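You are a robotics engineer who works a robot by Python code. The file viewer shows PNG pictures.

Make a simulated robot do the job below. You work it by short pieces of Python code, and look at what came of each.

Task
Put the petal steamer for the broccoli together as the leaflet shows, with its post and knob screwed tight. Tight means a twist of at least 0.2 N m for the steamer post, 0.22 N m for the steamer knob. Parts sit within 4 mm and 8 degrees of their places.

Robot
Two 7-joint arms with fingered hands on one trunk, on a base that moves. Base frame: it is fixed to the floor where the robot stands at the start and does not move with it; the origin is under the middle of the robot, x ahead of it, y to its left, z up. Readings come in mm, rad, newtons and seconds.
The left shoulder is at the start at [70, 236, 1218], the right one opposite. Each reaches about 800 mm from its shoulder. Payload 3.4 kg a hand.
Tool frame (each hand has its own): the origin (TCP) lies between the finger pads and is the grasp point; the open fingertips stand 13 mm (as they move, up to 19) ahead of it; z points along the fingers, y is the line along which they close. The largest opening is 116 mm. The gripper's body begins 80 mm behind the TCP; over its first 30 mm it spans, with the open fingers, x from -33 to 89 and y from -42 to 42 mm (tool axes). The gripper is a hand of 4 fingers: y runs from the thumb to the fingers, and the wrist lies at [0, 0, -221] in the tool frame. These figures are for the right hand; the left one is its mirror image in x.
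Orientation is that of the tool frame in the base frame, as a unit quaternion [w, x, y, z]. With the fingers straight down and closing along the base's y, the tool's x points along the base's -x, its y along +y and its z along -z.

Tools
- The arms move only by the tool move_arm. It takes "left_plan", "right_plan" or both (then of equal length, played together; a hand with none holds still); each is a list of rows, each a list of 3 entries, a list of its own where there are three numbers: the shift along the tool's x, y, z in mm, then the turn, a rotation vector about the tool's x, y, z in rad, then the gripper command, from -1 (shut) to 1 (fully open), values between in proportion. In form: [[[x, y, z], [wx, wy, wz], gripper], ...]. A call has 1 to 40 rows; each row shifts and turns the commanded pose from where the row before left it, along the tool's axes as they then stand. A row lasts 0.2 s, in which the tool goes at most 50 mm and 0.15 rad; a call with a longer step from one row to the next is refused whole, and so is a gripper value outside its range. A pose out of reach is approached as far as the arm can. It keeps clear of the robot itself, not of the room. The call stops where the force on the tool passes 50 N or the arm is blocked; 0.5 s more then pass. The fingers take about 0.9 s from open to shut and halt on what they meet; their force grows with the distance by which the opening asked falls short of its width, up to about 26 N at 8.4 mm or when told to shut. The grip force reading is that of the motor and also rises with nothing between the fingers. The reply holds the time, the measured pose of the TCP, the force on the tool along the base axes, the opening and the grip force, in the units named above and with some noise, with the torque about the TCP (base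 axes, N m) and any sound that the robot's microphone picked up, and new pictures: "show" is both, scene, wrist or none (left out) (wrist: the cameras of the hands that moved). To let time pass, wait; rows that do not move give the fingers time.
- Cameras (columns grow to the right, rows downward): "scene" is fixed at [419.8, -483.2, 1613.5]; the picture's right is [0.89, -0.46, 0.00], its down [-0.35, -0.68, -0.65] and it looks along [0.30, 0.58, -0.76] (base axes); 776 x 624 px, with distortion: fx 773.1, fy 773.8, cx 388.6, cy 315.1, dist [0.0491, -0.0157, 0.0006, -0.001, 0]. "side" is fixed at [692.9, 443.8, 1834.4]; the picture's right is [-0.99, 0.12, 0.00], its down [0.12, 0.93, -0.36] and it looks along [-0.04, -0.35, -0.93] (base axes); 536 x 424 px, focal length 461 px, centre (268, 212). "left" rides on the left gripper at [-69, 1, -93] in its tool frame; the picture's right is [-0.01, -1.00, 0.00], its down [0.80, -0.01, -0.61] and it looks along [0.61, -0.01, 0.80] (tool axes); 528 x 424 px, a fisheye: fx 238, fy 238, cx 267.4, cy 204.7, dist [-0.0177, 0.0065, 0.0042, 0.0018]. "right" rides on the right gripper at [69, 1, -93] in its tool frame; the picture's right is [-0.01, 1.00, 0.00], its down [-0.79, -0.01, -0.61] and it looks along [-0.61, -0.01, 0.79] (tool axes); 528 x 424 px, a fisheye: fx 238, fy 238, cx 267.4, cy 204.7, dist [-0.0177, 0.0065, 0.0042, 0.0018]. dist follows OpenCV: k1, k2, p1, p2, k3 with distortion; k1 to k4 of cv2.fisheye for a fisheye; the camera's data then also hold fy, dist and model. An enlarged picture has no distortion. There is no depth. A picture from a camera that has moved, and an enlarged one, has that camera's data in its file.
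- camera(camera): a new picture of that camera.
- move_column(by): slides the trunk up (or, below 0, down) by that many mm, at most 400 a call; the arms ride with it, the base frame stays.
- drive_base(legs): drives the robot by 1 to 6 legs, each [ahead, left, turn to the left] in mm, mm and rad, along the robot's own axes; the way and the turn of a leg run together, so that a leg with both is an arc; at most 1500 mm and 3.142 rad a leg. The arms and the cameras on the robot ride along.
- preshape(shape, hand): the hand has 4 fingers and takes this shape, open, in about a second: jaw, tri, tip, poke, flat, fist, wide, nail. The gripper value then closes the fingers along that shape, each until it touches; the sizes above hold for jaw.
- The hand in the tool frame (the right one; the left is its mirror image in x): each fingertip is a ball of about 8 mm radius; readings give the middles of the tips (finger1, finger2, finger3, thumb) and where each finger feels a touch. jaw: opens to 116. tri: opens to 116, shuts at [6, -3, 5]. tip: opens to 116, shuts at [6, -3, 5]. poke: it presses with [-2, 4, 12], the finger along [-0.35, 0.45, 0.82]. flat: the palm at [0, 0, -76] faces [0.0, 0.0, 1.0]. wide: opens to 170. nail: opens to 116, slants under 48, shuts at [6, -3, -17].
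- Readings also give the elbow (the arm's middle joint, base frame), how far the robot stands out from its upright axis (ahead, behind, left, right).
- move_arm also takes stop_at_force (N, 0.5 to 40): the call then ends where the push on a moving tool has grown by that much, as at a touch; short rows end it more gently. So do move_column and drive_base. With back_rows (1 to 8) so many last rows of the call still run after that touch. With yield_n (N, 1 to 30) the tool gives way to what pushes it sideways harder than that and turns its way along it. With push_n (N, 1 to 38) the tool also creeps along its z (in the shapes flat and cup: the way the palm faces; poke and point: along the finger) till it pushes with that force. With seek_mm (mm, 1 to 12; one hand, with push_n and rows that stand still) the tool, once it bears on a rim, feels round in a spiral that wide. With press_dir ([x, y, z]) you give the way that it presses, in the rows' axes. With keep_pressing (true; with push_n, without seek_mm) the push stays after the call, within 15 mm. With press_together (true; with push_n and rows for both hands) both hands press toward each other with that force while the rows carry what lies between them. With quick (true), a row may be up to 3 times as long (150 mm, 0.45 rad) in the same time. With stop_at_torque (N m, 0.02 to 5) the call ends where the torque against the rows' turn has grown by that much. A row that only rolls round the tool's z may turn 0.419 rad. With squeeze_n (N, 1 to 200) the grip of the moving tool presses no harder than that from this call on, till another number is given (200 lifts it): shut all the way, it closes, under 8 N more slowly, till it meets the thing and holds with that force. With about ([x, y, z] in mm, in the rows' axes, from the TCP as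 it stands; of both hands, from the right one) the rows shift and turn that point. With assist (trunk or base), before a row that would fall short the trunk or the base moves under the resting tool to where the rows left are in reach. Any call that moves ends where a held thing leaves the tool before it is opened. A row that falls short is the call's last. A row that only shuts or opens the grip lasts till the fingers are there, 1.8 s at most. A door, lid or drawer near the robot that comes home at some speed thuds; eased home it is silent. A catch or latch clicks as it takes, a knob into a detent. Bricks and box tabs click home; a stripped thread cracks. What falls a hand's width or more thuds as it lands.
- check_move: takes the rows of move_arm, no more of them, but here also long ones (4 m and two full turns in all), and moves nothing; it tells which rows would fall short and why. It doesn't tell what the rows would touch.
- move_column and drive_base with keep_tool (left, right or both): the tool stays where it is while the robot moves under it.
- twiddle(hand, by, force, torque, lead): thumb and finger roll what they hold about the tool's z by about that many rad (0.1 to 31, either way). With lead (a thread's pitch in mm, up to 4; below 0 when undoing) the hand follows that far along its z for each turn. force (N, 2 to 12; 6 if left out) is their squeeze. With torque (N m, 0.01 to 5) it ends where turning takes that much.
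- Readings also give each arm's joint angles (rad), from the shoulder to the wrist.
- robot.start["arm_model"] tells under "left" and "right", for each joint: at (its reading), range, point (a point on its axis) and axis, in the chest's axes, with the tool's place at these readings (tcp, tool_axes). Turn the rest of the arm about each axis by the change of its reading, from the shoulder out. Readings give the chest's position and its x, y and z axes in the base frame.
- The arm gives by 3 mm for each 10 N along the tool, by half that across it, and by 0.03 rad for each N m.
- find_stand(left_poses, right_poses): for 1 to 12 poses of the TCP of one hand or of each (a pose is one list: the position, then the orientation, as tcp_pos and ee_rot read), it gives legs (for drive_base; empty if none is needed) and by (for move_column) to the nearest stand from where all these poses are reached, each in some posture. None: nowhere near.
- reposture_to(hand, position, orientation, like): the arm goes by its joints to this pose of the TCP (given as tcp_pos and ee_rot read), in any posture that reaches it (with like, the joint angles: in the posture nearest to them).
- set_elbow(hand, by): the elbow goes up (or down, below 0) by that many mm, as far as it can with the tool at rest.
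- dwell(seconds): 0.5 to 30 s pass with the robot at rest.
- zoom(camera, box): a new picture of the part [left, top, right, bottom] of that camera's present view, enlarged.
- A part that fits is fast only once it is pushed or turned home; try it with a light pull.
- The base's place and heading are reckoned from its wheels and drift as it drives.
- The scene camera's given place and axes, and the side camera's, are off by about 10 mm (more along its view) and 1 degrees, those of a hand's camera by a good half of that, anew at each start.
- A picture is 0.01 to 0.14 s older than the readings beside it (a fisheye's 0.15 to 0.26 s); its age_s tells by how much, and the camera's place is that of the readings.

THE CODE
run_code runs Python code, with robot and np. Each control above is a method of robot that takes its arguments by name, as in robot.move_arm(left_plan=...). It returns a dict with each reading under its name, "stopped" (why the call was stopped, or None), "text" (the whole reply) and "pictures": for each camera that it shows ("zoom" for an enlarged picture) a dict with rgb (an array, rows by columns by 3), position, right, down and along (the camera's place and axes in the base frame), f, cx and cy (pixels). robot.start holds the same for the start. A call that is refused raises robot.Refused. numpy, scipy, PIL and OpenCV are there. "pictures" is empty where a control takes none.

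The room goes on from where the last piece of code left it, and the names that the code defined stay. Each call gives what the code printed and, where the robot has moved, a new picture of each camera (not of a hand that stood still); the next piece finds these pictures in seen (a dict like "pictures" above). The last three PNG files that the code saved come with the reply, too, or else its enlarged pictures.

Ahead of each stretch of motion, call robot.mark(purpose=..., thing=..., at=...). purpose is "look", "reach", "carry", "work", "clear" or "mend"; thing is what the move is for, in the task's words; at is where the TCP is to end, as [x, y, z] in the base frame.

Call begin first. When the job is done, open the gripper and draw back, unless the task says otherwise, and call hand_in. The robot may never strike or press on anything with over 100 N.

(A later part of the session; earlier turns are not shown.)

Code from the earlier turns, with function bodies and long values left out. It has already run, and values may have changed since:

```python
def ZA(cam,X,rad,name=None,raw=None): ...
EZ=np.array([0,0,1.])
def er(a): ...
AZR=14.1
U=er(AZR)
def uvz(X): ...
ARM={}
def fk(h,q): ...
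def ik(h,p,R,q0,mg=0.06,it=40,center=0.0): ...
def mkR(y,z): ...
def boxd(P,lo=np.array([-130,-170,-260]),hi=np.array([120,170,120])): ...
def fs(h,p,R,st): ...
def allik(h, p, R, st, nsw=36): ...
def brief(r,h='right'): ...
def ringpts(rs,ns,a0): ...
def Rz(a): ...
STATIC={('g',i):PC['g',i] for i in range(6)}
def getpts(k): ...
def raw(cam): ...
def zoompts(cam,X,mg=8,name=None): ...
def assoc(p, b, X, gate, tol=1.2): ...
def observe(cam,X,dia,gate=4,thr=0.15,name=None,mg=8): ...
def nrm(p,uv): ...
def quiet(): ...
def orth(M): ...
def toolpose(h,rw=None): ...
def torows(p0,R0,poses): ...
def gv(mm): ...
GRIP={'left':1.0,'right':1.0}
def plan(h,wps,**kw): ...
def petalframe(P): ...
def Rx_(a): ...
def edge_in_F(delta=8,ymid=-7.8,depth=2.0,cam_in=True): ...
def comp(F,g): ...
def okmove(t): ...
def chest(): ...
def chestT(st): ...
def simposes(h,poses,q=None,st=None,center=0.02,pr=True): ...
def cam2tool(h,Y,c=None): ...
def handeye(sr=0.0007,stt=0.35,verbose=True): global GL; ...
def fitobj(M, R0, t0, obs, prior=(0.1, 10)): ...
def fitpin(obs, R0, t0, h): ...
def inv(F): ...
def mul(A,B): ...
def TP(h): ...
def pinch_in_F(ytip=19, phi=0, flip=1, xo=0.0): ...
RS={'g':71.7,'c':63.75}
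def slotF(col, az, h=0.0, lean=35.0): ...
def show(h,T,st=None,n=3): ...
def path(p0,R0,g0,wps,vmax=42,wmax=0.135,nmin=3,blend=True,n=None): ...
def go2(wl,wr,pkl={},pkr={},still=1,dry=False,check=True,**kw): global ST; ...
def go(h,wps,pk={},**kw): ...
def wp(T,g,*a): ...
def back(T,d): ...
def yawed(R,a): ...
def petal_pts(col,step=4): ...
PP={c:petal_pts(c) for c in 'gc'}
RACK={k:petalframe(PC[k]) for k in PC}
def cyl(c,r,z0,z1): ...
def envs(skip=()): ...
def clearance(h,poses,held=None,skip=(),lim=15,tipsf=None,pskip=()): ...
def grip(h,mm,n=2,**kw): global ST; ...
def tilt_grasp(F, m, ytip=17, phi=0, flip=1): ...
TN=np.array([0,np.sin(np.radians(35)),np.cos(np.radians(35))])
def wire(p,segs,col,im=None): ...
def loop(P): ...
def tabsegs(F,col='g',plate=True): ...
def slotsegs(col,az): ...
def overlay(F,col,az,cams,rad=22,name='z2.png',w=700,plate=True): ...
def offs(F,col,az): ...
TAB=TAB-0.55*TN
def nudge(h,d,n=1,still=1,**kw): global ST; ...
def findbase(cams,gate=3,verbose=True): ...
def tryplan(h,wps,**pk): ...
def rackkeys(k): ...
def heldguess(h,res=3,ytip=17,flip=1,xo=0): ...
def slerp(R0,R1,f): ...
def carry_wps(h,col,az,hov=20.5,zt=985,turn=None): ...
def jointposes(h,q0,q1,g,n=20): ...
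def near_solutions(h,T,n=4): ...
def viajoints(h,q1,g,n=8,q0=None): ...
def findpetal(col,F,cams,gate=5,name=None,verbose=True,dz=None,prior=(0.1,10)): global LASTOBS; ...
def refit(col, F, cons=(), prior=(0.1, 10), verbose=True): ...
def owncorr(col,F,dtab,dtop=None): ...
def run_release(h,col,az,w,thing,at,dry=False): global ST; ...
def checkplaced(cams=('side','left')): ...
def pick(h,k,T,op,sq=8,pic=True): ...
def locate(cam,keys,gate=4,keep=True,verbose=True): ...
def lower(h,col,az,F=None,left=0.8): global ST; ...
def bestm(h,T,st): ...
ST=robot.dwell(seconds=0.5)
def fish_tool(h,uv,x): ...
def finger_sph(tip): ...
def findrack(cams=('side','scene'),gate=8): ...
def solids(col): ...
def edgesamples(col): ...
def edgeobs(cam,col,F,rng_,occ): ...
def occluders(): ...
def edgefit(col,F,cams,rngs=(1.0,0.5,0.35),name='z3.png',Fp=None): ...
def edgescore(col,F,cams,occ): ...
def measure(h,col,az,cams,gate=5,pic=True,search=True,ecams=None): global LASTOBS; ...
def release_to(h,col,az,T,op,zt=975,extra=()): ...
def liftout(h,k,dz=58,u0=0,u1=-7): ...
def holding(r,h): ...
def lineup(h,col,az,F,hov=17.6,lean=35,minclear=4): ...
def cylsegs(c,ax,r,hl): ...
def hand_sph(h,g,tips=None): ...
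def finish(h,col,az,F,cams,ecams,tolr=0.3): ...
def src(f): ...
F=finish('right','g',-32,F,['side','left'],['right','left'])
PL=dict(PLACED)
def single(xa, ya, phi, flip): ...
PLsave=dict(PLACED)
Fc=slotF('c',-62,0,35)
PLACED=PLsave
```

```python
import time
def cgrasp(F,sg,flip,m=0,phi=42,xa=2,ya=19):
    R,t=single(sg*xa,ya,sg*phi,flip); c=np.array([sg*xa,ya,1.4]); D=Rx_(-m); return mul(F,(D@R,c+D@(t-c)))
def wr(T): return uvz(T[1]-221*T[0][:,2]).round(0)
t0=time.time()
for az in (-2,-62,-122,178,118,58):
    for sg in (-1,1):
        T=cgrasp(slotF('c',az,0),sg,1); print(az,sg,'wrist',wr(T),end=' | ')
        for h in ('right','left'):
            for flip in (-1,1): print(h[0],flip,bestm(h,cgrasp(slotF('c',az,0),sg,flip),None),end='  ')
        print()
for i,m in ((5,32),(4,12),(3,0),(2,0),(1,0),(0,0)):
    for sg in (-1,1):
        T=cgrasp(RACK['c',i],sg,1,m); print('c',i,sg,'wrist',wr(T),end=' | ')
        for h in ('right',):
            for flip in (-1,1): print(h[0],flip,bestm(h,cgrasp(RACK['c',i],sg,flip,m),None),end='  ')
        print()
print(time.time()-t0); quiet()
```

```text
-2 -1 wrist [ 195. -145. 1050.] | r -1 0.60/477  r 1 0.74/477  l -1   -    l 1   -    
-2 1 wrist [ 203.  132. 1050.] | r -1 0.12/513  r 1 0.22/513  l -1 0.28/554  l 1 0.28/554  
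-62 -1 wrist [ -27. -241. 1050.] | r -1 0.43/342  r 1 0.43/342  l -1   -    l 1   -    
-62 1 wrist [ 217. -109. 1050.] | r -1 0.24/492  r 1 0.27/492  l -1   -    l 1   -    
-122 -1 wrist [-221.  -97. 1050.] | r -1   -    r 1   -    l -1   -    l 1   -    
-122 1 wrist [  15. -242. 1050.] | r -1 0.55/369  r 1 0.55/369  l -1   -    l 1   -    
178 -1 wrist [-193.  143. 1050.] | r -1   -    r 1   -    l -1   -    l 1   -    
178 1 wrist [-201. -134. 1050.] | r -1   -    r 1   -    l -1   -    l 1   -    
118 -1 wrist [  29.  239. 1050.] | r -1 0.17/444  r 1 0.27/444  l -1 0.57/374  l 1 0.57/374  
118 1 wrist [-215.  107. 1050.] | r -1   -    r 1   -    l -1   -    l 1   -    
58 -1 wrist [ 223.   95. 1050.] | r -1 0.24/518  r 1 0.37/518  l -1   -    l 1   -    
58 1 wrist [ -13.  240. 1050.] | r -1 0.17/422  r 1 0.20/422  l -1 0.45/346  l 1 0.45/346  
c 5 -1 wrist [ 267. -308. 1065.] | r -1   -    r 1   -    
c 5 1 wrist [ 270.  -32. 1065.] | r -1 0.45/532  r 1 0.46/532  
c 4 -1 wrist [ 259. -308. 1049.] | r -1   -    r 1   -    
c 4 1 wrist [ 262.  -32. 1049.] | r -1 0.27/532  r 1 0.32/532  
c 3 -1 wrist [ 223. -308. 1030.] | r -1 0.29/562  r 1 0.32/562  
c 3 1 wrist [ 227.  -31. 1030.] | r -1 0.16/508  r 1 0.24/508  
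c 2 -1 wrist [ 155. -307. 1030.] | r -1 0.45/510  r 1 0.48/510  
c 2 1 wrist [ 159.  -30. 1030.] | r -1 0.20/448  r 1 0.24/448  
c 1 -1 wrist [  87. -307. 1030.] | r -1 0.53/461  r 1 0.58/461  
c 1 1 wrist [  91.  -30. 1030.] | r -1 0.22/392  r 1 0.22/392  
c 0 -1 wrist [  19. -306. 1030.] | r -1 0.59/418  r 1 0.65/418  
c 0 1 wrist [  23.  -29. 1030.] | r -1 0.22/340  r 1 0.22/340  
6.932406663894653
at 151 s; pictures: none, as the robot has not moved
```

```python
print(ST['text'])
print([k for k in ST.keys()])
Rc,tc=chest(); print(uvz(tc))
def sols(h,T,st):
    s=allik(h,T[1],T[0],st); s.sort(key=lambda o:-o[0]); out=[]
    for b in s:
        if all(np.abs(b[1][4:]-o[1][4:]).max()>1.2 for o in out): out.append(b)
    return ' || '.join('%.2f %s e%d'%(b[0],b[1].round(1),b[2][2]) for b in out[:3])
for st in [(-292,177,0,1165),(-292,97,0,1267)]:
  print('stand',st)
  for nm,F,sg,m in [('c5',RACK['c',5],-1,33),('c4',RACK['c',4],-1,15),('c3',RACK['c',3],-1,0),('-2',slotF('c',-2,0),-1,0),('-62',slotF('c',-62,0),-1,0),('118',slotF('c',118,0),-1,0),('c2+',RACK['c',2],1,0),('c1+',RACK['c',1],1,0),('58+',slotF('c',58,0),1,0),('-122+',slotF('c',-122,0),1,0)]:
    for flip in (1,-1): print(' ',nm,flip,sols('right',cgrasp(F,sg,flip,m),st))
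quiet()
```

```text
t: 151.3
left_tcp_pos: [624.1, 438.5, 988.9]
left_ee_rot: [0.001, 0.788, -0.616, 0.0]
left_contact_force: [-0.2, -0.6, 0.1]
left_mean force: [0.21, 0.16, -0.12]
left_ft_torque: [0.0, -0.03, 0.01]
left_opening: 114.0
left_grasp_force: 0.1
left_shape: jaw
left_fingertips: [[-18.8, 66.2, 5.1], [18.9, 66.8, 4.4], [19.2, -66.0, 4.1], [-18.9, -66.3, 4.3]]
left_joint angles: [1.607, 0.942, -1.778, 2.133, 1.492, -1.407, -1.943]
left_elbow: [426.3, 668.1, 1262.9]
right_tcp_pos: [708.0, 39.6, 900.7]
right_ee_rot: [-0.232, 0.776, 0.566, -0.154]
right_contact_force: [0.2, -0.6, 0.5]
right_mean force: [-0.65, -0.27, -0.15]
right_ft_torque: [0.03, 0.04, -0.04]
right_opening: 2.2
right_grasp_force: 16.0
right_shape: jaw
right_fingertips: [[19.1, 5.9, 4.6], [-19.4, 4.9, 3.2], [-19.1, -8.8, 2.3], [19.1, -6.8, 3.7]]
right_touch: [[19.6, 1.9, 4.2], [-18.9, 0.4, 2.6], [-19.0, -1.3, 3.1], [18.8, -2.7, 4.4]]
right_joint angles: [1.45, 0.96, -1.948, 1.592, 2.033, -1.33, 1.016]
right_elbow: [627.9, -196.1, 1229.9]
right joints allow a turn about the tool's z of: [2.094, -4.014]
trunk travel left (down, up): [-770.0, 170.0]
robot x, y, heading: [282.7, 177.2, 0.236]
stands out: [535.0, 263.0, 506.0, 516.0]
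chest position: [287.0, 178.7, 1262.0]
chest axes: [[0.9715, 0.237, -0.0026], [-0.237, 0.9715, 0.0002], [0.0026, 0.0004, 1.0]]
['stopped', 'text', 't', 'left_tcp_pos', 'left_ee_rot', 'left_contact_force', 'left_mean force', 'left_ft_torque', 'left_opening', 'left_grasp_force', 'left_shape', 'left_fingertips', 'left_joint angles', 'left_elbow', 'right_tcp_pos', 'right_ee_rot', 'right_contact_force', 'right_mean force', 'right_ft_torque', 'right_opening', 'right_grasp_force', 'right_shape', 'right_fingertips', 'right_touch', 'right_joint angles', 'right_elbow', "right joints allow a turn about the tool's z of", 'trunk travel left (down, up)', 'robot x, y, heading', 'stands out', 'chest position', 'chest axes', 'pictures']
[-290.988  177.859 1262.082]
stand (-292, 177, 0, 1165)
  c5 1 0.53 [ 1.5  0.8 -1.9  0.7 -0.6  1.5 -0.2] e1144 || 0.10 [ 1.7  0.2  2.5  0.7 -1.9 -1.7  2.4] e1179
  c5 -1 0.47 [ 1.4  0.9 -1.6  0.7  2.3 -1.5 -0.2] e1124 || 0.18 [ 1.7  0.8 -2.3  0.7 -0.3  1.4  2.8] e1164 || 0.12 [ 1.5  0.1  1.9  0.7 -1.3 -1.9 -0.8] e1138
  c4 1 0.38 [ 1.6  0.9 -2.1  0.9 -0.5  1.6 -0.1] e1156 || 0.10 [ 1.7  0.2  2.5  0.9 -2.1 -1.8  2.5] e1185
  c4 -1 0.34 [ 1.5  0.9 -1.9  0.9  2.5 -1.7 -0. ] e1143 || 0.10 [ 1.6  0.1  2.2  0.9 -1.8 -1.9 -0.7] e1166
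  c3 1 0.30 [ 1.7  1.  -2.3  1.  -0.5  1.7  0.1] e1162 || 0.13 [ 1.2  1.  -1.4  1.   2.3 -1.8 -2.9] e1109 || 0.10 [ 1.7  0.2  2.5  1.  -2.2 -1.9  2.5] e1190
  c3 -1 0.26 [ 1.5  1.  -2.   1.   2.5 -1.8  0.2] e1143 || 0.10 [ 1.3  1.  -1.6  1.  -0.8  1.8 -2.9] e1119 || 0.10 [ 1.7  0.1  2.4  1.  -2.2 -1.9 -0.6] e1185
  -2 1 0.64 [ 1.4  1.  -1.7  1.6 -0.7  1.4  0.6] e1137 || 0.55 [ 1.2  1.  -1.4  1.6  2.3 -1.5 -2.5] e1106
  -2 -1 0.52 [ 1.1  1.  -1.3  1.6  2.2 -1.5  0.7] e1095 || 0.52 [ 1.3  1.  -1.5  1.6 -0.8  1.4 -2.5] e1118
  -62 1 0.23 [ 1.5  1.9 -1.9  2.3 -0.9  0.7  1.1] e1161 || 0.23 [-0.8  0.8  0.6  2.3  1.8 -1.1 -1.8] e1027 || 0.23 [-0.1  2.2 -0.7  2.3  0.5  0.5 -0.1] e1304
  -62 -1 0.23 [-0.8  0.8  0.6  2.3 -1.4  1.1 -1.8] e1029 || 0.23 [ 1.2  1.9 -1.7  2.3  2.3 -0.6  1. ] e1180 || 0.22 [ 0.2  2.  -0.9  2.3 -0.   0.5 -2.8] e1263
  118 1 0.29 [ 1.9 -0.1 -2.2  1.8 -0.8  1.7 -0.3] e1231 || 0.19 [ 2.  -0.2 -2.2  1.8  2.4 -1.6  2.8] e1250
  118 -1 0.18 [ 2.  -0.2 -2.3  1.8 -0.7  1.6  2.8] e1265 || 0.16 [ 1.7 -0.  -2.   1.8  2.2 -1.8 -0.1] e1187
  c2+ 1 0.15 [ 1.9  0.7 -2.4  1.8  1.7 -1.9 -2.4] e1209 || 0.14 [ 1.9  0.7 -2.4  1.8 -1.5  1.9  0.7] e1208
  c2+ -1 0.16 [ 1.9  0.7 -2.4  1.8  1.7 -1.8  0.7] e1213 || 0.10 [ 1.9  0.6 -2.5  1.8 -1.4  1.8 -2.4] e1223
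  c1+ 1 0.14 [ 1.9  0.8 -2.4  2.1  1.7 -1.9 -2.2] e1209 || 0.14 [ 1.9  0.8 -2.4  2.1 -1.5  1.8  0.9] e1212
  c1+ -1 0.15 [ 1.9  0.8 -2.4  2.1  1.7 -1.9  0.9] e1210 || 0.10 [ 1.9  0.8 -2.5  2.1 -1.4  1.8 -2.2] e1219
  58+ 1 0.23 [ 1.9 -0.2 -2.2  1.9  1.7 -1.8 -2.5] e1247 || 0.20 [ 1.9 -0.1 -2.1  1.9 -1.5  1.8  0.6] e1235
  58+ -1 0.17 [ 1.9 -0.1 -2.1  1.9  1.6 -1.8  0.6] e1230
  -122+ 1 0.35 [ 1.7  1.8 -2.1  2.2 -0.9  1.4  2.1] e1148 || 0.35 [ 0.3  1.8 -0.9  2.2  2.5 -1.2 -1.3] e1216
  -122+ -1 0.36 [-0.1  2.  -0.6  2.2 -0.5  1.1 -1.4] e1257 || 0.35 [ 0.3  1.8 -0.9  2.2  2.5 -1.2  1.9] e1218 || 0.20 [ 2.  -0.2  2.4  2.2 -2.1 -1.6  0.3] e1270
stand (-292, 97, 0, 1267)
  c5 1 0.74 [ 1.3  0.7 -1.8  0.8 -0.7  1.2 -0.2] e1192 || 0.10 [ 1.5  0.1  2.5  0.8 -1.7 -1.5  2.3] e1229
  c5 -1 0.68 [ 1.1  0.7 -1.4  0.8  2.2 -1.3 -0.1] e1170 || 0.23 [ 0.7  0.3  0.1  0.8  0.9 -1.8 -0.2] e1096 || 0.22 [ 1.5  0.6 -2.3  0.8 -0.2  1.2  2.8] e1224
  c4 1 0.60 [ 1.3  0.7 -1.9  0.9 -0.6  1.4 -0. ] e1199 || 0.10 [ 1.5  0.   2.5  0.9 -1.9 -1.6  2.5] e1229
  c4 -1 0.54 [ 1.2  0.8 -1.6  0.9  2.3 -1.5  0. ] e1179 || 0.12 [ 1.3 -0.1  1.9  0.9 -1.3 -1.9 -0.6] e1181
  c3 1 0.51 [ 1.3  0.8 -2.   1.  -0.5  1.5  0.1] e1200 || 0.20 [ 0.7  0.7 -0.8  1.   1.8 -1.8 -2.8] e1115 || 0.10 [ 1.5  0.   2.5  1.  -2.  -1.7  2.6] e1227
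  c3 -1 0.45 [ 1.1  0.8 -1.7  1.   2.4 -1.6  0.2] e1179 || 0.10 [ 1.4 -0.1  2.1  1.  -1.6 -1.9 -0.6] e1196 || 0.10 [ 1.   0.8 -1.5  1.  -0.9  1.6 -2.9] e1166
  -2 1 0.83 [ 1.2  0.8 -1.7  1.4 -0.8  1.2  0.6] e1177 || 0.58 [ 0.8  0.7 -1.1  1.4  2.  -1.4 -2.4] e1121
  -2 -1 0.70 [ 0.9  0.8 -1.3  1.4  2.1 -1.3  0.7] e1141 || 0.58 [ 0.8  0.7 -1.1  1.4 -1.2  1.4 -2.4] e1117
  -62 1 0.30 [ 1.3  1.5 -2.2  2.2 -0.8  0.1  0.9] e1242 || 0.30 [-0.5  0.3  0.3  2.2  1.2 -1.3 -1.9] e1026 || 0.13 [-1.   1.9  0.1  2.2  1.2  0.2 -0.9] e1294
  -62 -1 0.30 [ 1.1  1.5 -1.9  2.2  2.3 -0.1  1. ] e1239 || 0.30 [-0.5  1.4 -0.3  2.2 -1.3  0.3 -1.8] e1209
  118 1 
  118 -1 
  c2+ 1 0.25 [ 1.5  0.4 -2.3  1.5  1.7 -1.7 -2.3] e1238 || 0.23 [ 1.5  0.4 -2.3  1.5 -1.5  1.8  0.8] e1230
  c2+ -1 0.15 [ 1.4  0.4 -2.1  1.5  1.6 -1.9  0.8] e1214 || 0.10 [ 1.6  0.3 -2.5  1.5 -1.3  1.6 -2.3] e1258
  c1+ 1 0.26 [ 1.5  0.5 -2.3  1.8 -1.5  1.7  1.1] e1231 || 0.25 [ 1.5  0.5 -2.3  1.8  1.7 -1.8 -2.1] e1229
  c1+ -1 0.20 [ 1.4  0.5 -2.2  1.8  1.6 -1.8  1.1] e1219 || 0.10 [ 1.6  0.4 -2.5  1.8 -1.3  1.6 -2.1] e1263
  58+ 1 
  58+ -1 
  -122+ 1 0.42 [ 0.7  1.4 -1.5  2.1 -1.   1.   2.1] e1219 || 0.42 [-0.4  0.9 -0.1  2.1  1.7 -1.5 -0.9] e1102
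  -122+ -1 0.42 [-0.4  1.  -0.1  2.1 -1.4  1.4 -0.9] e1120 || 0.42 [ 0.7  1.4 -1.4  2.1  2.2 -1.   2.1] e1218
at 151 s; pictures: none, as the robot has not moved
```

```python
def updir(F,m): return F[0]@Rx_(-m)@np.array([0,1.,0])
def sh(T,d): return (T[0],T[1]+np.array(d,float))
CP=dict(phi=45,xa=1,ya=18)
TG=cgrasp(RACK['c',5],-1,-1,33,**CP); UP=updir(RACK['c',5],33); print(wr(TG),UP)
DZ=110
T0=TP('right'); TE=sh(TG,UP*42+EZ*DZ); a=back(T0,36)
w=[(T0[1],T0[0],gv(18),7),wp(a,gv(18),3),(a[1]+(TE[1]-a[1])*0.45+EZ*12,slerp(T0[0],TE[0],0.45),gv(26)),wp(TE,gv(26))]
poses=path(T0[1],T0[0],gv(18),w[1:]); q=simposes('right',poses)
PLsave=dict(PLACED); run_release('right','g',-32,w,'cream petal',TG[1],dry=True); PLACED=PLsave
st=(-291,177.9,-0.4,1262-DZ)
simposes('right',[(TG[1]+UP*d,TG[0]) for d in (42,20,0)],q=q,st=st)
clearance('right',[(TG[1]+UP*d,TG[0],gv(26)) for d in (42,30,20,15,10,5,0)],lim=25)
simposes('left',[(TP('left')[1],TP('left')[0])],st=st)
quiet()
```

```text
[ 263. -317. 1057.] [0.066 0.016 0.998]
1 [ 1.45  0.95 -1.93  1.56  2.04 -1.35  1.  ] 0.0 wrist d 451 elbow [ -45. -265. 1230.]
2 [ 1.46  0.95 -1.92  1.55  2.05 -1.38  1.  ] 0.0 wrist d 452 elbow [ -46. -265. 1233.]
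3 [ 1.48  0.96 -1.91  1.54  2.06 -1.41  0.99] 0.0 wrist d 455 elbow [ -46. -265. 1236.]
4 [ 1.49  0.98 -1.88  1.52  2.07 -1.43  0.93] 0.0 wrist d 458 elbow [ -50. -269. 1240.]
5 [ 1.51  1.02 -1.83  1.49  2.09 -1.44  0.81] 0.0 wrist d 463 elbow [ -58. -276. 1245.]
6 [ 1.52  1.05 -1.79  1.44  2.12 -1.45  0.68] 0.0 wrist d 472 elbow [ -63. -280. 1248.]
7 [ 1.52  1.06 -1.74  1.37  2.15 -1.46  0.54] 0.0 wrist d 484 elbow [ -65. -282. 1249.]
8 [ 1.51  1.05 -1.7   1.27  2.2  -1.48  0.39] 0.0 wrist d 498 elbow [ -64. -281. 1249.]
9 [ 1.49  1.02 -1.65  1.15  2.25 -1.5   0.23] 0.0 wrist d 516 elbow [ -58. -277. 1247.]
10 [ 1.47  0.98 -1.61  1.    2.3  -1.54  0.08] 0.0 wrist d 534 elbow [ -49. -269. 1244.]
11 [ 1.46  0.93 -1.58  0.85  2.33 -1.59 -0.04] 0.0 wrist d 549 elbow [ -38. -259. 1242.]
12 [ 1.46  0.89 -1.56  0.77  2.35 -1.62 -0.1 ] 0.0 wrist d 557 elbow [ -31. -252. 1241.]
17 every row is in reach
right clearances {('hand', ('placed', 'g', -32)): (5.2, 2), ('hand', 'wall'): (9.6, 12)}
1 [ 1.45  0.87 -1.55  0.75  2.34 -1.63 -0.11] 0.0 wrist d 558 elbow [ -30. -250. 1130.]
2 [ 1.41  0.86 -1.55  0.73  2.34 -1.6  -0.14] 0.0 wrist d 559 elbow [ -30. -248. 1121.]
3 [ 1.37  0.84 -1.54  0.71  2.35 -1.58 -0.17] 0.0 wrist d 561 elbow [ -29. -246. 1112.]
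right clearances {('hand', 'wall'): (9.6, 1), ('hand', ('rack', 'c', 5)): (5.9, 5), ('hand', ('rack', 'c', 4)): (18.9, 7)}
1 [ 1.8   0.97 -1.63  2.13  1.75 -1.61 -1.96] 0.0 wrist d 331 elbow [ -47.  621. 1191.]
at 151 s; pictures: scene, side
```

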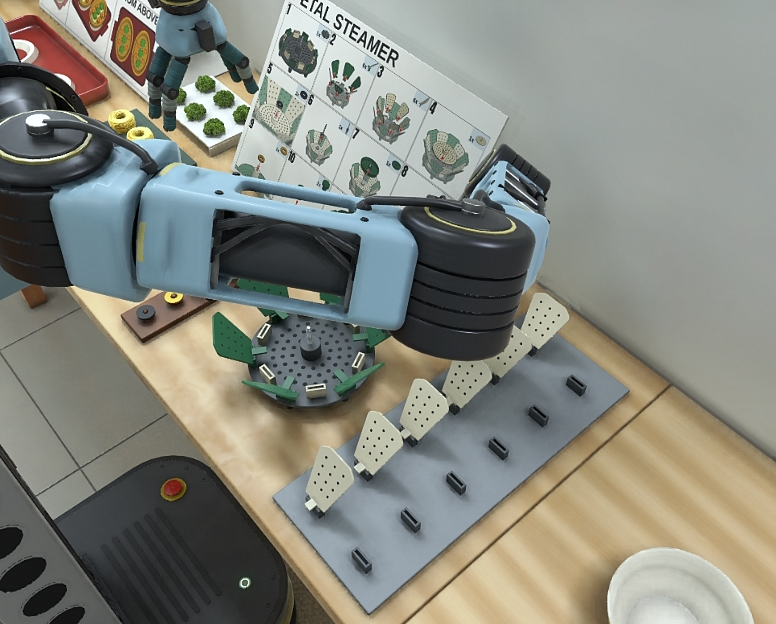

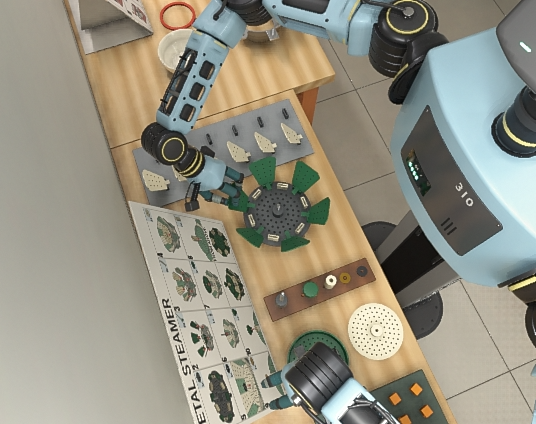

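```python
TG=cgrasp(RACK['c',5],-1,-1,34,**CP); UP=updir(RACK['c',5],34)
TE=sh(TG,UP*48+EZ*DZ-U*10)
w=[(T0[1],T0[0],gv(18),7),wp(a,gv(18),3),(a[1]+(TE[1]-a[1])*0.45+EZ*12,slerp(T0[0],TE[0],0.45),gv(26)),wp(TE,gv(26))]
r=run_release('right','g',-32,w,'cream petal',TG[1])
print(uvz(TP('right')[1]),uvz(TE[1]),uvz(chest()[1]))
r=robot.move_column(by=-DZ,keep_tool='left'); ST=r; print(r['text'])
print(uvz(TP('right')[1]),uvz(TP('left')[1]),uvz(chest()[1]))
raw('right'); raw('left')
checkplaced(('side','scene'))
quiet()
```

```text
17 every row is in reach
right clearances {('hand', ('placed', 'g', -32)): (5.2, 2)}
t 155.5 stop None pos [885.0, -23.1, 1058.5] F [0.6, 0.2, -1.1] T [0.01, 0.0, 0.01] open 25.6 grip 0.0 q [1.496, 1.011, -1.607, 0.965, 2.377, -1.552, -0.07]
[ 243.38  -160.687 1058.39 ] [ 245.868 -160.344 1059.156] [-290.791  177.4   1262.182]
t: 157.7
left_tcp_pos: [624.3, 439.4, 989.8]
left_ee_rot: [0.001, 0.788, -0.616, 0.0]
left_contact_force: [0.1, 0.1, -0.7]
left_ft_torque: [-0.01, -0.03, 0.03]
left_opening: 114.0
left_grasp_force: 0.1
left_shape: jaw
left_fingertips: [[-18.8, 66.2, 5.1], [18.9, 66.8, 4.4], [19.2, -66.0, 4.1], [-18.9, -66.3, 4.3]]
left_joint angles: [1.796, 0.951, -1.62, 2.128, 1.752, -1.614, -1.96]
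left_elbow: [421.8, 667.8, 1194.0]
right_tcp_pos: [885.7, -23.3, 947.4]
right_ee_rot: [-0.312, 0.581, 0.719, 0.22]
right_contact_force: [-0.1, 0.5, -0.1]
right_ft_torque: [-0.01, -0.01, 0.03]
right_opening: 25.6
right_grasp_force: 0.0
right_shape: jaw
right_fingertips: [[18.8, 20.6, 3.9], [-19.3, 21.1, 5.3], [-18.4, -20.6, 3.5], [18.9, -21.2, 4.8]]
right_joint angles: [1.496, 1.009, -1.616, 0.963, 2.381, -1.546, -0.073]
right_elbow: [622.6, -203.9, 1140.9]
trunk travel left (down, up): [-660.0, 280.0]
robot x, y, heading: [282.7, 177.2, 0.236]
stands out: [598.0, 263.0, 503.0, 548.0]
chest position: [285.7, 177.9, 1154.0]
chest axes: [[0.9715, 0.237, -0.0028], [-0.237, 0.9715, 0.0007], [0.0029, 0.0, 1.0]]
[ 243.38  -160.687 1058.39 ] [ 97.662 352.017 987.927] [-292.468  177.333 1154.083]
base moved [-0.01  0.04 -0.  ] [('side', 48)] med 0.019 now [  0.96  -1.05 841.71]
g 148 [('side', 12)] tab end: radial -0.23 tang 0.09 height 0.39 | lean 1.88 roll 0.04 yaw -0.02
g -152 [('side', 12)] tab end: radial -0.34 tang -0.38 height -0.05 | lean 1.83 roll -0.07 yaw -0.11
g -92 [('side', 12)] tab end: radial -0.37 tang 0.29 height -0.05 | lean 1.80 roll -0.05 yaw -0.04
g 88 [('side', 12), ('scene', 4)] tab end: radial -0.23 tang -0.26 height -0.33 | lean 1.93 roll 0.09 yaw -0.03
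g 28 [('side', 12), ('scene', 11)] tab end: radial -0.33 tang -0.22 height -0.23 | lean 1.95 roll -0.64 yaw -0.05
g -32 [('side', 12)] tab end: radial -0.38 tang 0.06 height -0.13 | lean 1.81 roll -0.40 yaw -0.02
at 158 s; pictures: scene, right, side
```

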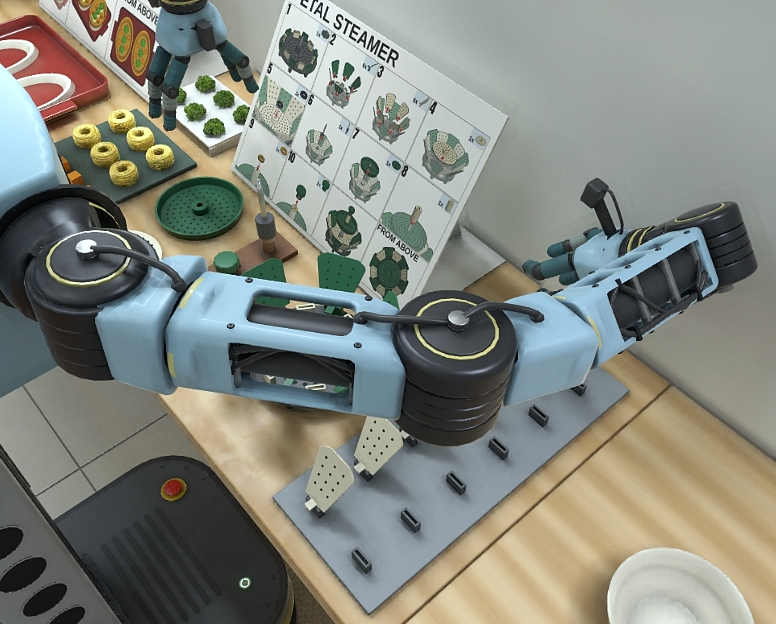

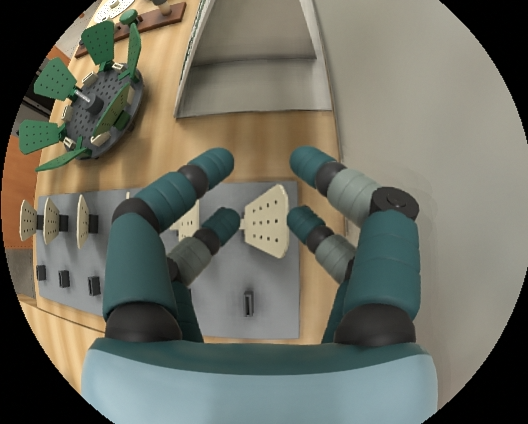

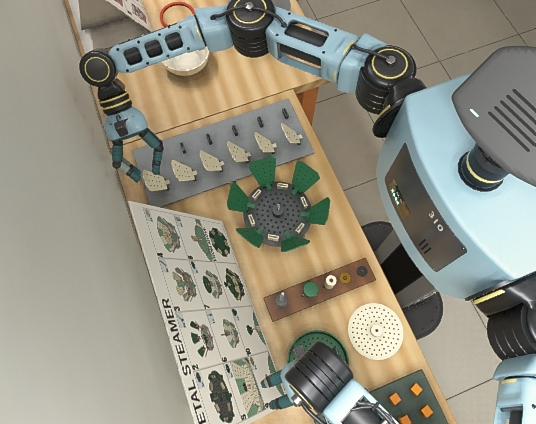

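```python
def approach2(h,k,T,up,op,off=1.0):
    keys=[q for q in STATIC if isinstance(q,tuple) and abs(q[1]-k[1])<=2]
    try: locate(h,keys+['b'],4)
    except Exception as e: print('no fix',e)
    T=(T[0],T[1]-RACK[k][0][:,2]*off)
    robot.mark(purpose="reach", thing="cream petal", at=[float(x) for x in T[1]])
    w=[wp(sh(T,up*24),gv(op)),wp(T,gv(op))]; PS=plan(h,w,vmax=16)[1]; c=clearance(h,PS)
    r=go(h,w,pk=dict(vmax=16),still=3)
    try:
        locate(h,keys+['b'],4,keep=False); e=RACK[k][0].T@(TP(h)[1]-T[1]); print('tool error in the petal frame',e)
    except Exception as ex: print('no fix',ex); e=np.zeros(3)
    return e
e=approach2('right',('c',5),TG,UP,26,off=0.5)
R_,p_=TP('right'); FR=RACK['c',5]
for t in ST['right_fingertips']: print((FR[0].T@(R_@np.array(t)+p_-FR[1])).round(1))
ZA('right',FR[1]+FR[0]@[0,10,0],45,'z1.png'); 
```

```text
locate right {('c', 4): 0, ('c', 5): 12, 'b': 31} med 0.104 max 0.44 rot [5.9 0.3 2.3] shift [ 1.45 -2.1   0.71] at pts [-1.41  0.31 -1.45]
right clearances {('hand', ('rack', 'c', 5)): (5.6, 4), ('hand', 'wall'): (14.1, 4)}
t 159.6 stop None pos [892.7, -19.8, 900.3] F [0.5, -0.7, 0.6] T [0.0, 0.0, -0.01] open 25.6 grip 0.1 q [1.391, 0.913, -1.602, 0.819, 2.381, -1.522, -0.166]
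locate right {('c', 5): 11, 'b': 9} med 0.042 max 0.37 rot [ 4.8 -0.7  4.1] shift [ 2.31 -1.19 -0.48] at pts [-2.17 -0.16 -0.05]
tool error in the petal frame [ 0.182 -0.963  1.803]
[25.9 50.7  4.9]
[-0.1 27.8 20.8]
[ -0.8   6.2 -14.9]
[ 26.6  27.  -29.5]
at 160 s; pictures: scene, right, side, z1.png
```

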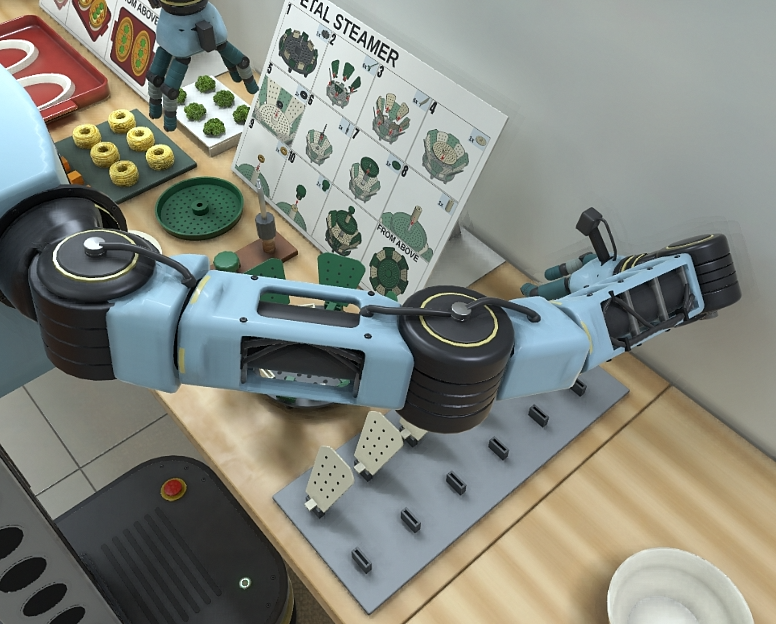

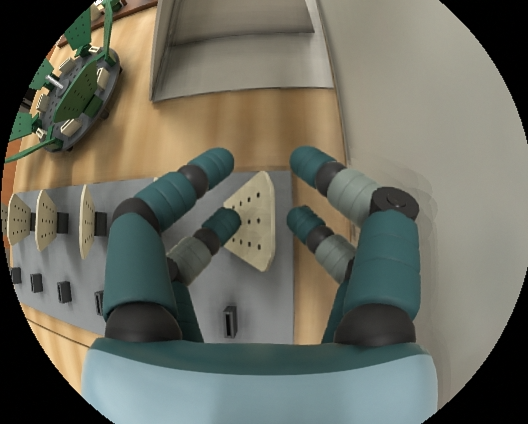

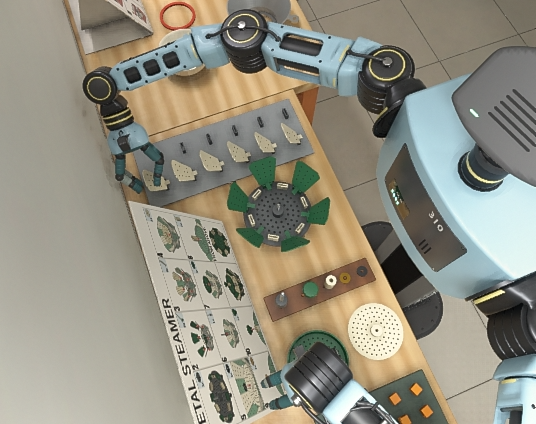

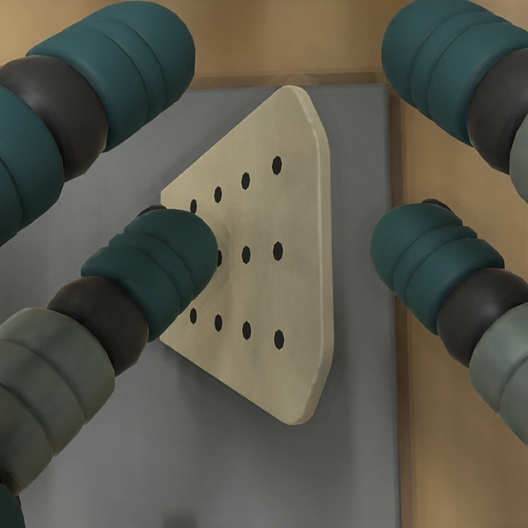

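```python
def close2(h,k,sq=6):
    global ST
    R_,p_=TP(h); FR=RACK[k]; tips=np.array([FR[0].T@(R_@np.array(t)+p_-FR[1]) for t in ST[h+'_fingertips']])
    pr=[tips[[0,3]].mean(0),tips[[1,2]].mean(0)]; c=min(pr,key=lambda x:x[1]); ny=FR[0][:,2]@R_[:,1]
    dy=float(np.clip(-(c[2]-1.4)/ny,-2.5,2.5)); print('pinch at',c.round(1),'shift',round(dy,2))
    r=robot.move_arm(**{h+'_plan':[[[0,dy,0],[0,0,0],-1]]+[[[0,0,0],[0,0,0],-1]]*2},squeeze_n=sq); GRIP[h]=-1; ST=r; brief(r,h); print(r[h+'_fingertips'],r.get(h+'_touch'),r.get(h+'_mean force')); raw(h)
    return r
r=close2('right',('c',5))
ZA('right',FR[1]+FR[0]@[0,10,0],45,'z1.png'); 
```

```text
pinch at [-0.5 17.   2.9] shift -1.86
t 160.8 stop None pos [892.7, -19.9, 901.0] F [-0.2, 0.5, 1.4] T [0.0, -0.03, -0.04] open 0.2 grip 0.0 q [1.391, 0.923, -1.6, 0.838, 2.379, -1.517, -0.161]
[[18.7, 9.8, 3.8], [-19.3, 7.9, 5.0], [-19.2, -10.8, 5.2], [19.2, -5.1, 5.4]] [None, [-16.0, 1.3, 2.7], [-20.6, -4.6, 8.2], None] [0.05, 0.14, 0.16]
at 161 s; pictures: scene, right, side, z1.png
```

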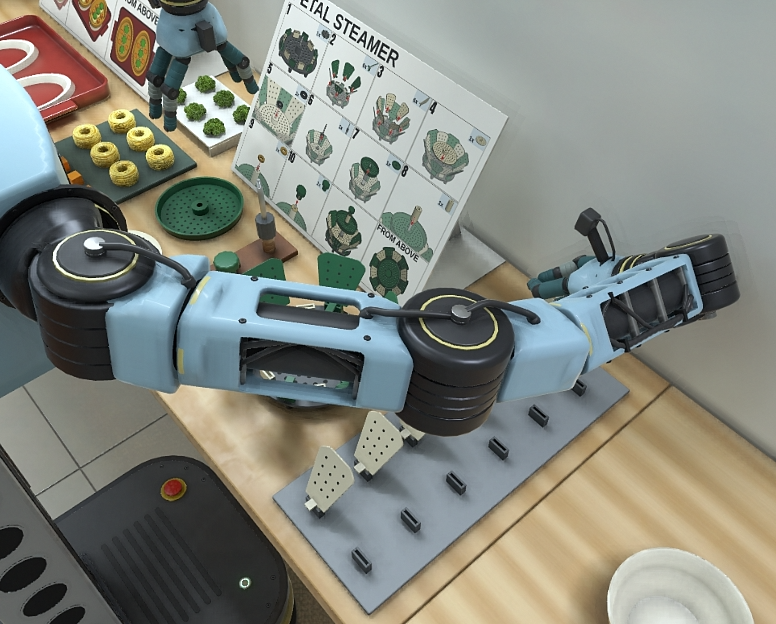

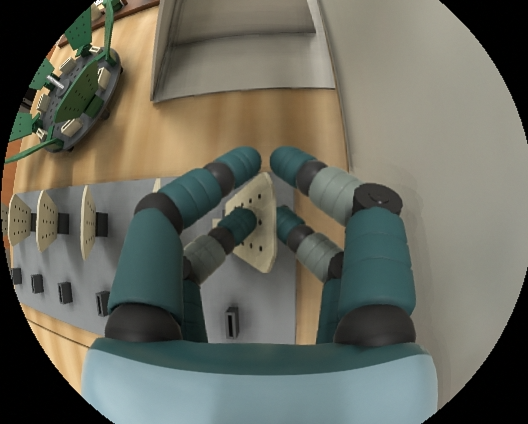

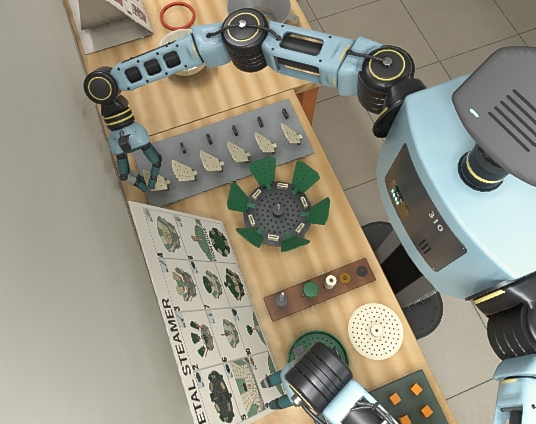

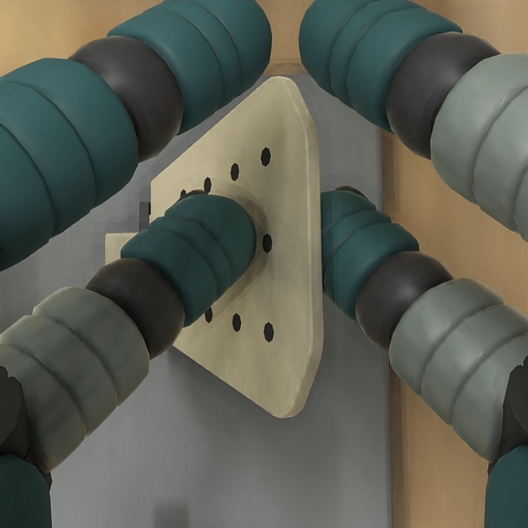

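```python
print(r['text'][:1500])
r=grip('right',0,n=4)
print(r['right_opening'],r['right_grasp_force'])
ZA('right',FR[1]+FR[0]@[0,10,0],45,'z1.png'); 
```

```text
t: 160.8
left_tcp_pos: [623.7, 438.9, 989.1]
left_ee_rot: [0.001, 0.788, -0.616, 0.0]
left_contact_force: [-0.4, 0.0, 0.5]
left_mean force: [-0.17, 0.28, -0.1]
left_ft_torque: [-0.02, 0.0, -0.01]
left_opening: 114.0
left_grasp_force: 0.1
left_shape: jaw
left_fingertips: [[-18.8, 66.2, 5.1], [18.9, 66.8, 4.4], [19.2, -66.0, 4.1], [-18.9, -66.3, 4.3]]
left_joint angles: [1.794, 0.951, -1.621, 2.128, 1.749, -1.613, -1.96]
left_elbow: [421.8, 667.8, 1194.0]
right_tcp_pos: [892.7, -19.9, 901.0]
right_ee_rot: [-0.312, 0.583, 0.719, 0.215]
right_contact_force: [-0.2, 0.5, 1.4]
right_mean force: [0.05, 0.14, 0.16]
right_ft_torque: [0.0, -0.03, -0.04]
right_opening: 0.2
right_grasp_force: 0.0
right_shape: jaw
right_fingertips: [[18.7, 9.8, 3.8], [-19.3, 7.9, 5.0], [-19.2, -10.8, 5.2], [19.2, -5.1, 5.4]]
right_touch: [-, [-16.0, 1.3, 2.7], [-20.6, -4.6, 8.2], -]
right_joint angles: [1.391, 0.923, -1.6, 0.838, 2.379, -1.517, -0.161]
right_elbow: [635.7, -186.3, 1123.5]
right joints allow a turn about the tool's z of: [3.316, -2.793]
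trunk travel left (down, up): [-660.0, 280.0]
robot x, y, heading: [282.7, 177.2, 0.236]
stands out: [598.0, 263.0, 504.0, 546.0]
chest position: [285.6, 178.0, 1154.0]
chest axes: [[0.9715, 0.237, -0.0028], [-0.237, 0.9715, 0.0006], [0.0029, 0.0001, 1.0]]
t 161.9 stop None pos [892.4, -20.4, 901.1] F [-0.5, 0.3, 0.7] T [-0.04, 0.0, -0.01] open 0.2 grip 6.2 q [1.391, 0.923, -1.6, 0.836, 2.379, -1.518, -0.161]
[[18.3, 7.8, 3.9], [-19.0, 6.5, 3.9], [-19.1, -9.8, 4.0], [19.2, -3.6, 4.4]] [None, [-17.0, 1.0, 2.2], [-21.3, -5.3, 6.3], None]
0.2 6.2
at 162 s; pictures: scene, side, z1.png
```

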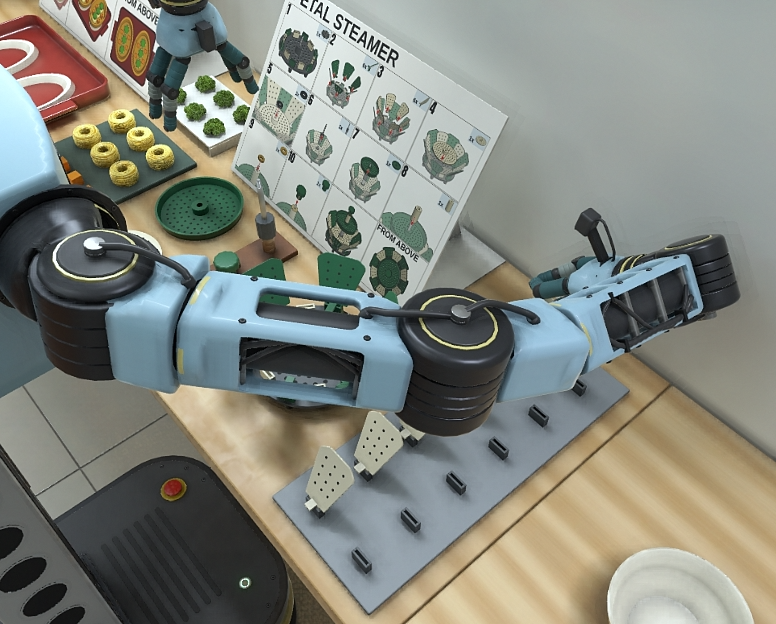

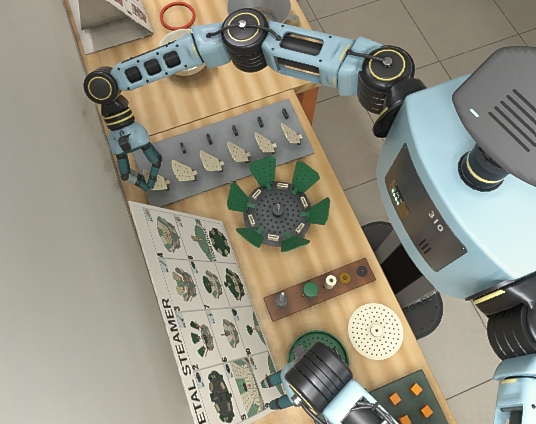

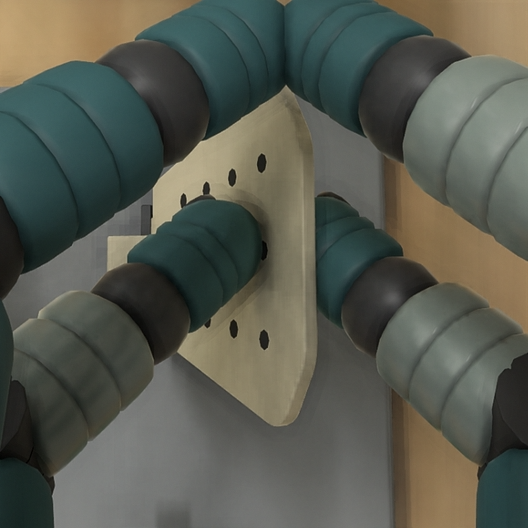

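```python
FRc=RACK['c',5]
r=liftout('right',('c',5),dz=50,u0=0,u1=-7)
print(r['stopped'],holding(r,'right'))
quiet()
```

```text
t 163.9 stop None pos [879.5, -22.3, 949.7] F [0.2, -0.5, 0.6] T [0.0, 0.0, 0.01] open 0.2 grip 6.2 q [1.47, 1.033, -1.564, 1.011, 2.346, -1.546, -0.038]
[[18.3, 7.8, 3.9], [-18.7, 4.9, 3.9], [-19.1, -9.8, 4.0], [19.2, -3.6, 4.4]] [None, [-17.9, -0.8, 3.8], [-19.0, -4.0, 4.4], None]
None True
at 164 s; pictures: scene, right, side
```

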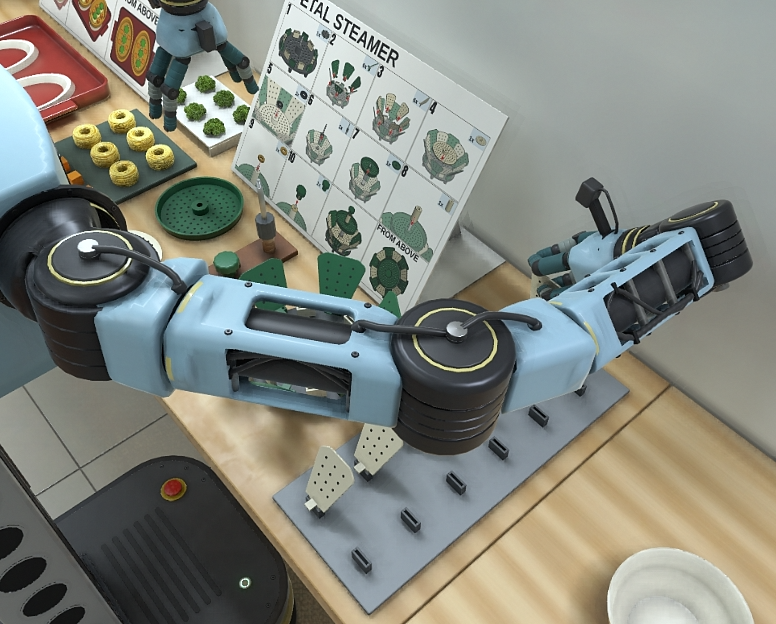

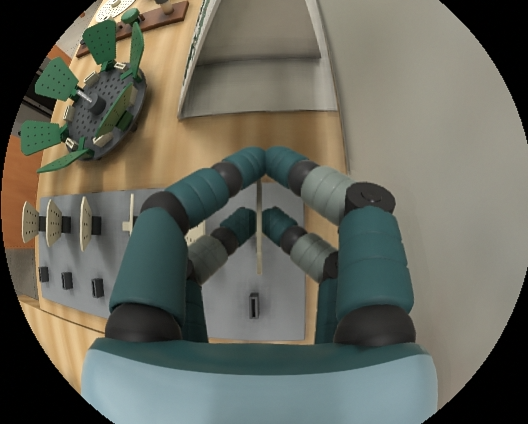

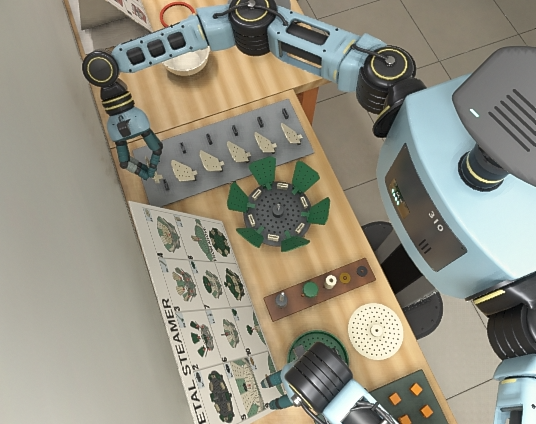

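```python
def cheld(sg,flip,phi=45,xa=1,ya=17,dy=-2.3):
    R,t=inv(single(sg*xa,ya,sg*phi,flip)); return R,t+[0,dy,0]
HELD={'right':cheld(-1,-1)}
raw('side'); raw('scene'); raw('right')
F=findpetal('c',mul(TP('right'),HELD['right']),['side','scene'],gate=6,name='z3.png')
def ccarry(h,az,hov=23,zt=1000,turn=None,fs=(0.12,0.4,0.7)):
    T0=TP(h); TI=mul(slotF('c',az,hov),inv(HELD[h])); turn=az if turn is None else turn
    Rs=yawed(TI[0],-turn); w=[]; e=er(az+AZR); top=TI[1]+EZ*48+e*4
    for f in fs:
        p=T0[1]+(top-T0[1])*f; p[2]=zt if f>0.2 else max(T0[1][2],zt-22); w.append((p,yawed(slerp(T0[0],Rs,f),turn*f),GRIP[h]))
    w+=[(top,TI[0],GRIP[h]),wp(TI,GRIP[h],2.2)]
    return w,TI
w,TI=ccarry('right',-2)
ok,t,PS=tryplan('right',w); print(ok,t); clearance('right',PS,held=('c',HELD['right']),lim=25); simposes('right',PS)
for x in w: print(uvz(x[0]).round(0), uvz(x[0]-221*x[1][:,2]).round(0))
```

```text
petal not found
True every row is in reach
right clearances {('petal', ('rack', 'c', 4)): (16.7, 2), ('petal', ('placed', 'g', -32)): (10.4, 5), ('petal', ('placed', 'g', 28)): (13.3, 10), ('hand', ('placed', 'g', 28)): (20.2, 10), ('hand', ('placed', 'g', -32)): (14.6, 10), ('petal', 'slots'): (5.6, 10)}
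1 [ 1.5   1.04 -1.56  1.07  2.34 -1.56  0.04] 0.0 wrist d 526 elbow [ -64. -280. 1142.]
2 [ 1.53  1.07 -1.56  1.18  2.35 -1.58  0.17] 0.0 wrist d 512 elbow [ -70. -285. 1148.]
3 [ 1.55  1.1  -1.56  1.3   2.38 -1.58  0.33] 0.0 wrist d 494 elbow [ -76. -289. 1151.]
4 [ 1.55  1.11 -1.57  1.42  2.41 -1.57  0.48] 0.0 wrist d 475 elbow [ -79. -291. 1151.]
5 [ 1.53  1.11 -1.58  1.53  2.44 -1.53  0.6 ] 0.0 wrist d 456 elbow [ -79. -291. 1149.]
6 [ 1.5   1.1  -1.59  1.61  2.48 -1.49  0.7 ] 0.0 wrist d 442 elbow [ -77. -289. 1144.]
7 [ 1.47  1.1  -1.61  1.64  2.48 -1.45  0.72] 0.0 wrist d 436 elbow [ -76. -289. 1138.]
8 [ 1.44  1.09 -1.61  1.64  2.46 -1.43  0.69] 0.0 wrist d 435 elbow [ -76. -288. 1133.]
9 [ 1.41  1.09 -1.62  1.64  2.45 -1.41  0.67] 0.0 wrist d 437 elbow [ -76. -288. 1129.]
10 [ 1.4   1.09 -1.62  1.63  2.45 -1.4   0.66] 0.0 wrist d 437 elbow [ -76. -287. 1126.]
[ 221. -138.  978.] [ 238. -294. 1134.]
[ 186.  -93. 1000.] [ 226. -249. 1151.]
[ 148.  -44. 1000.] [ 212. -201. 1142.]
[110.   5. 984.] [ 195. -153. 1112.]
[106.   6. 936.] [ 191. -153. 1064.]
at 164 s; pictures: scene, side, z3.png
```

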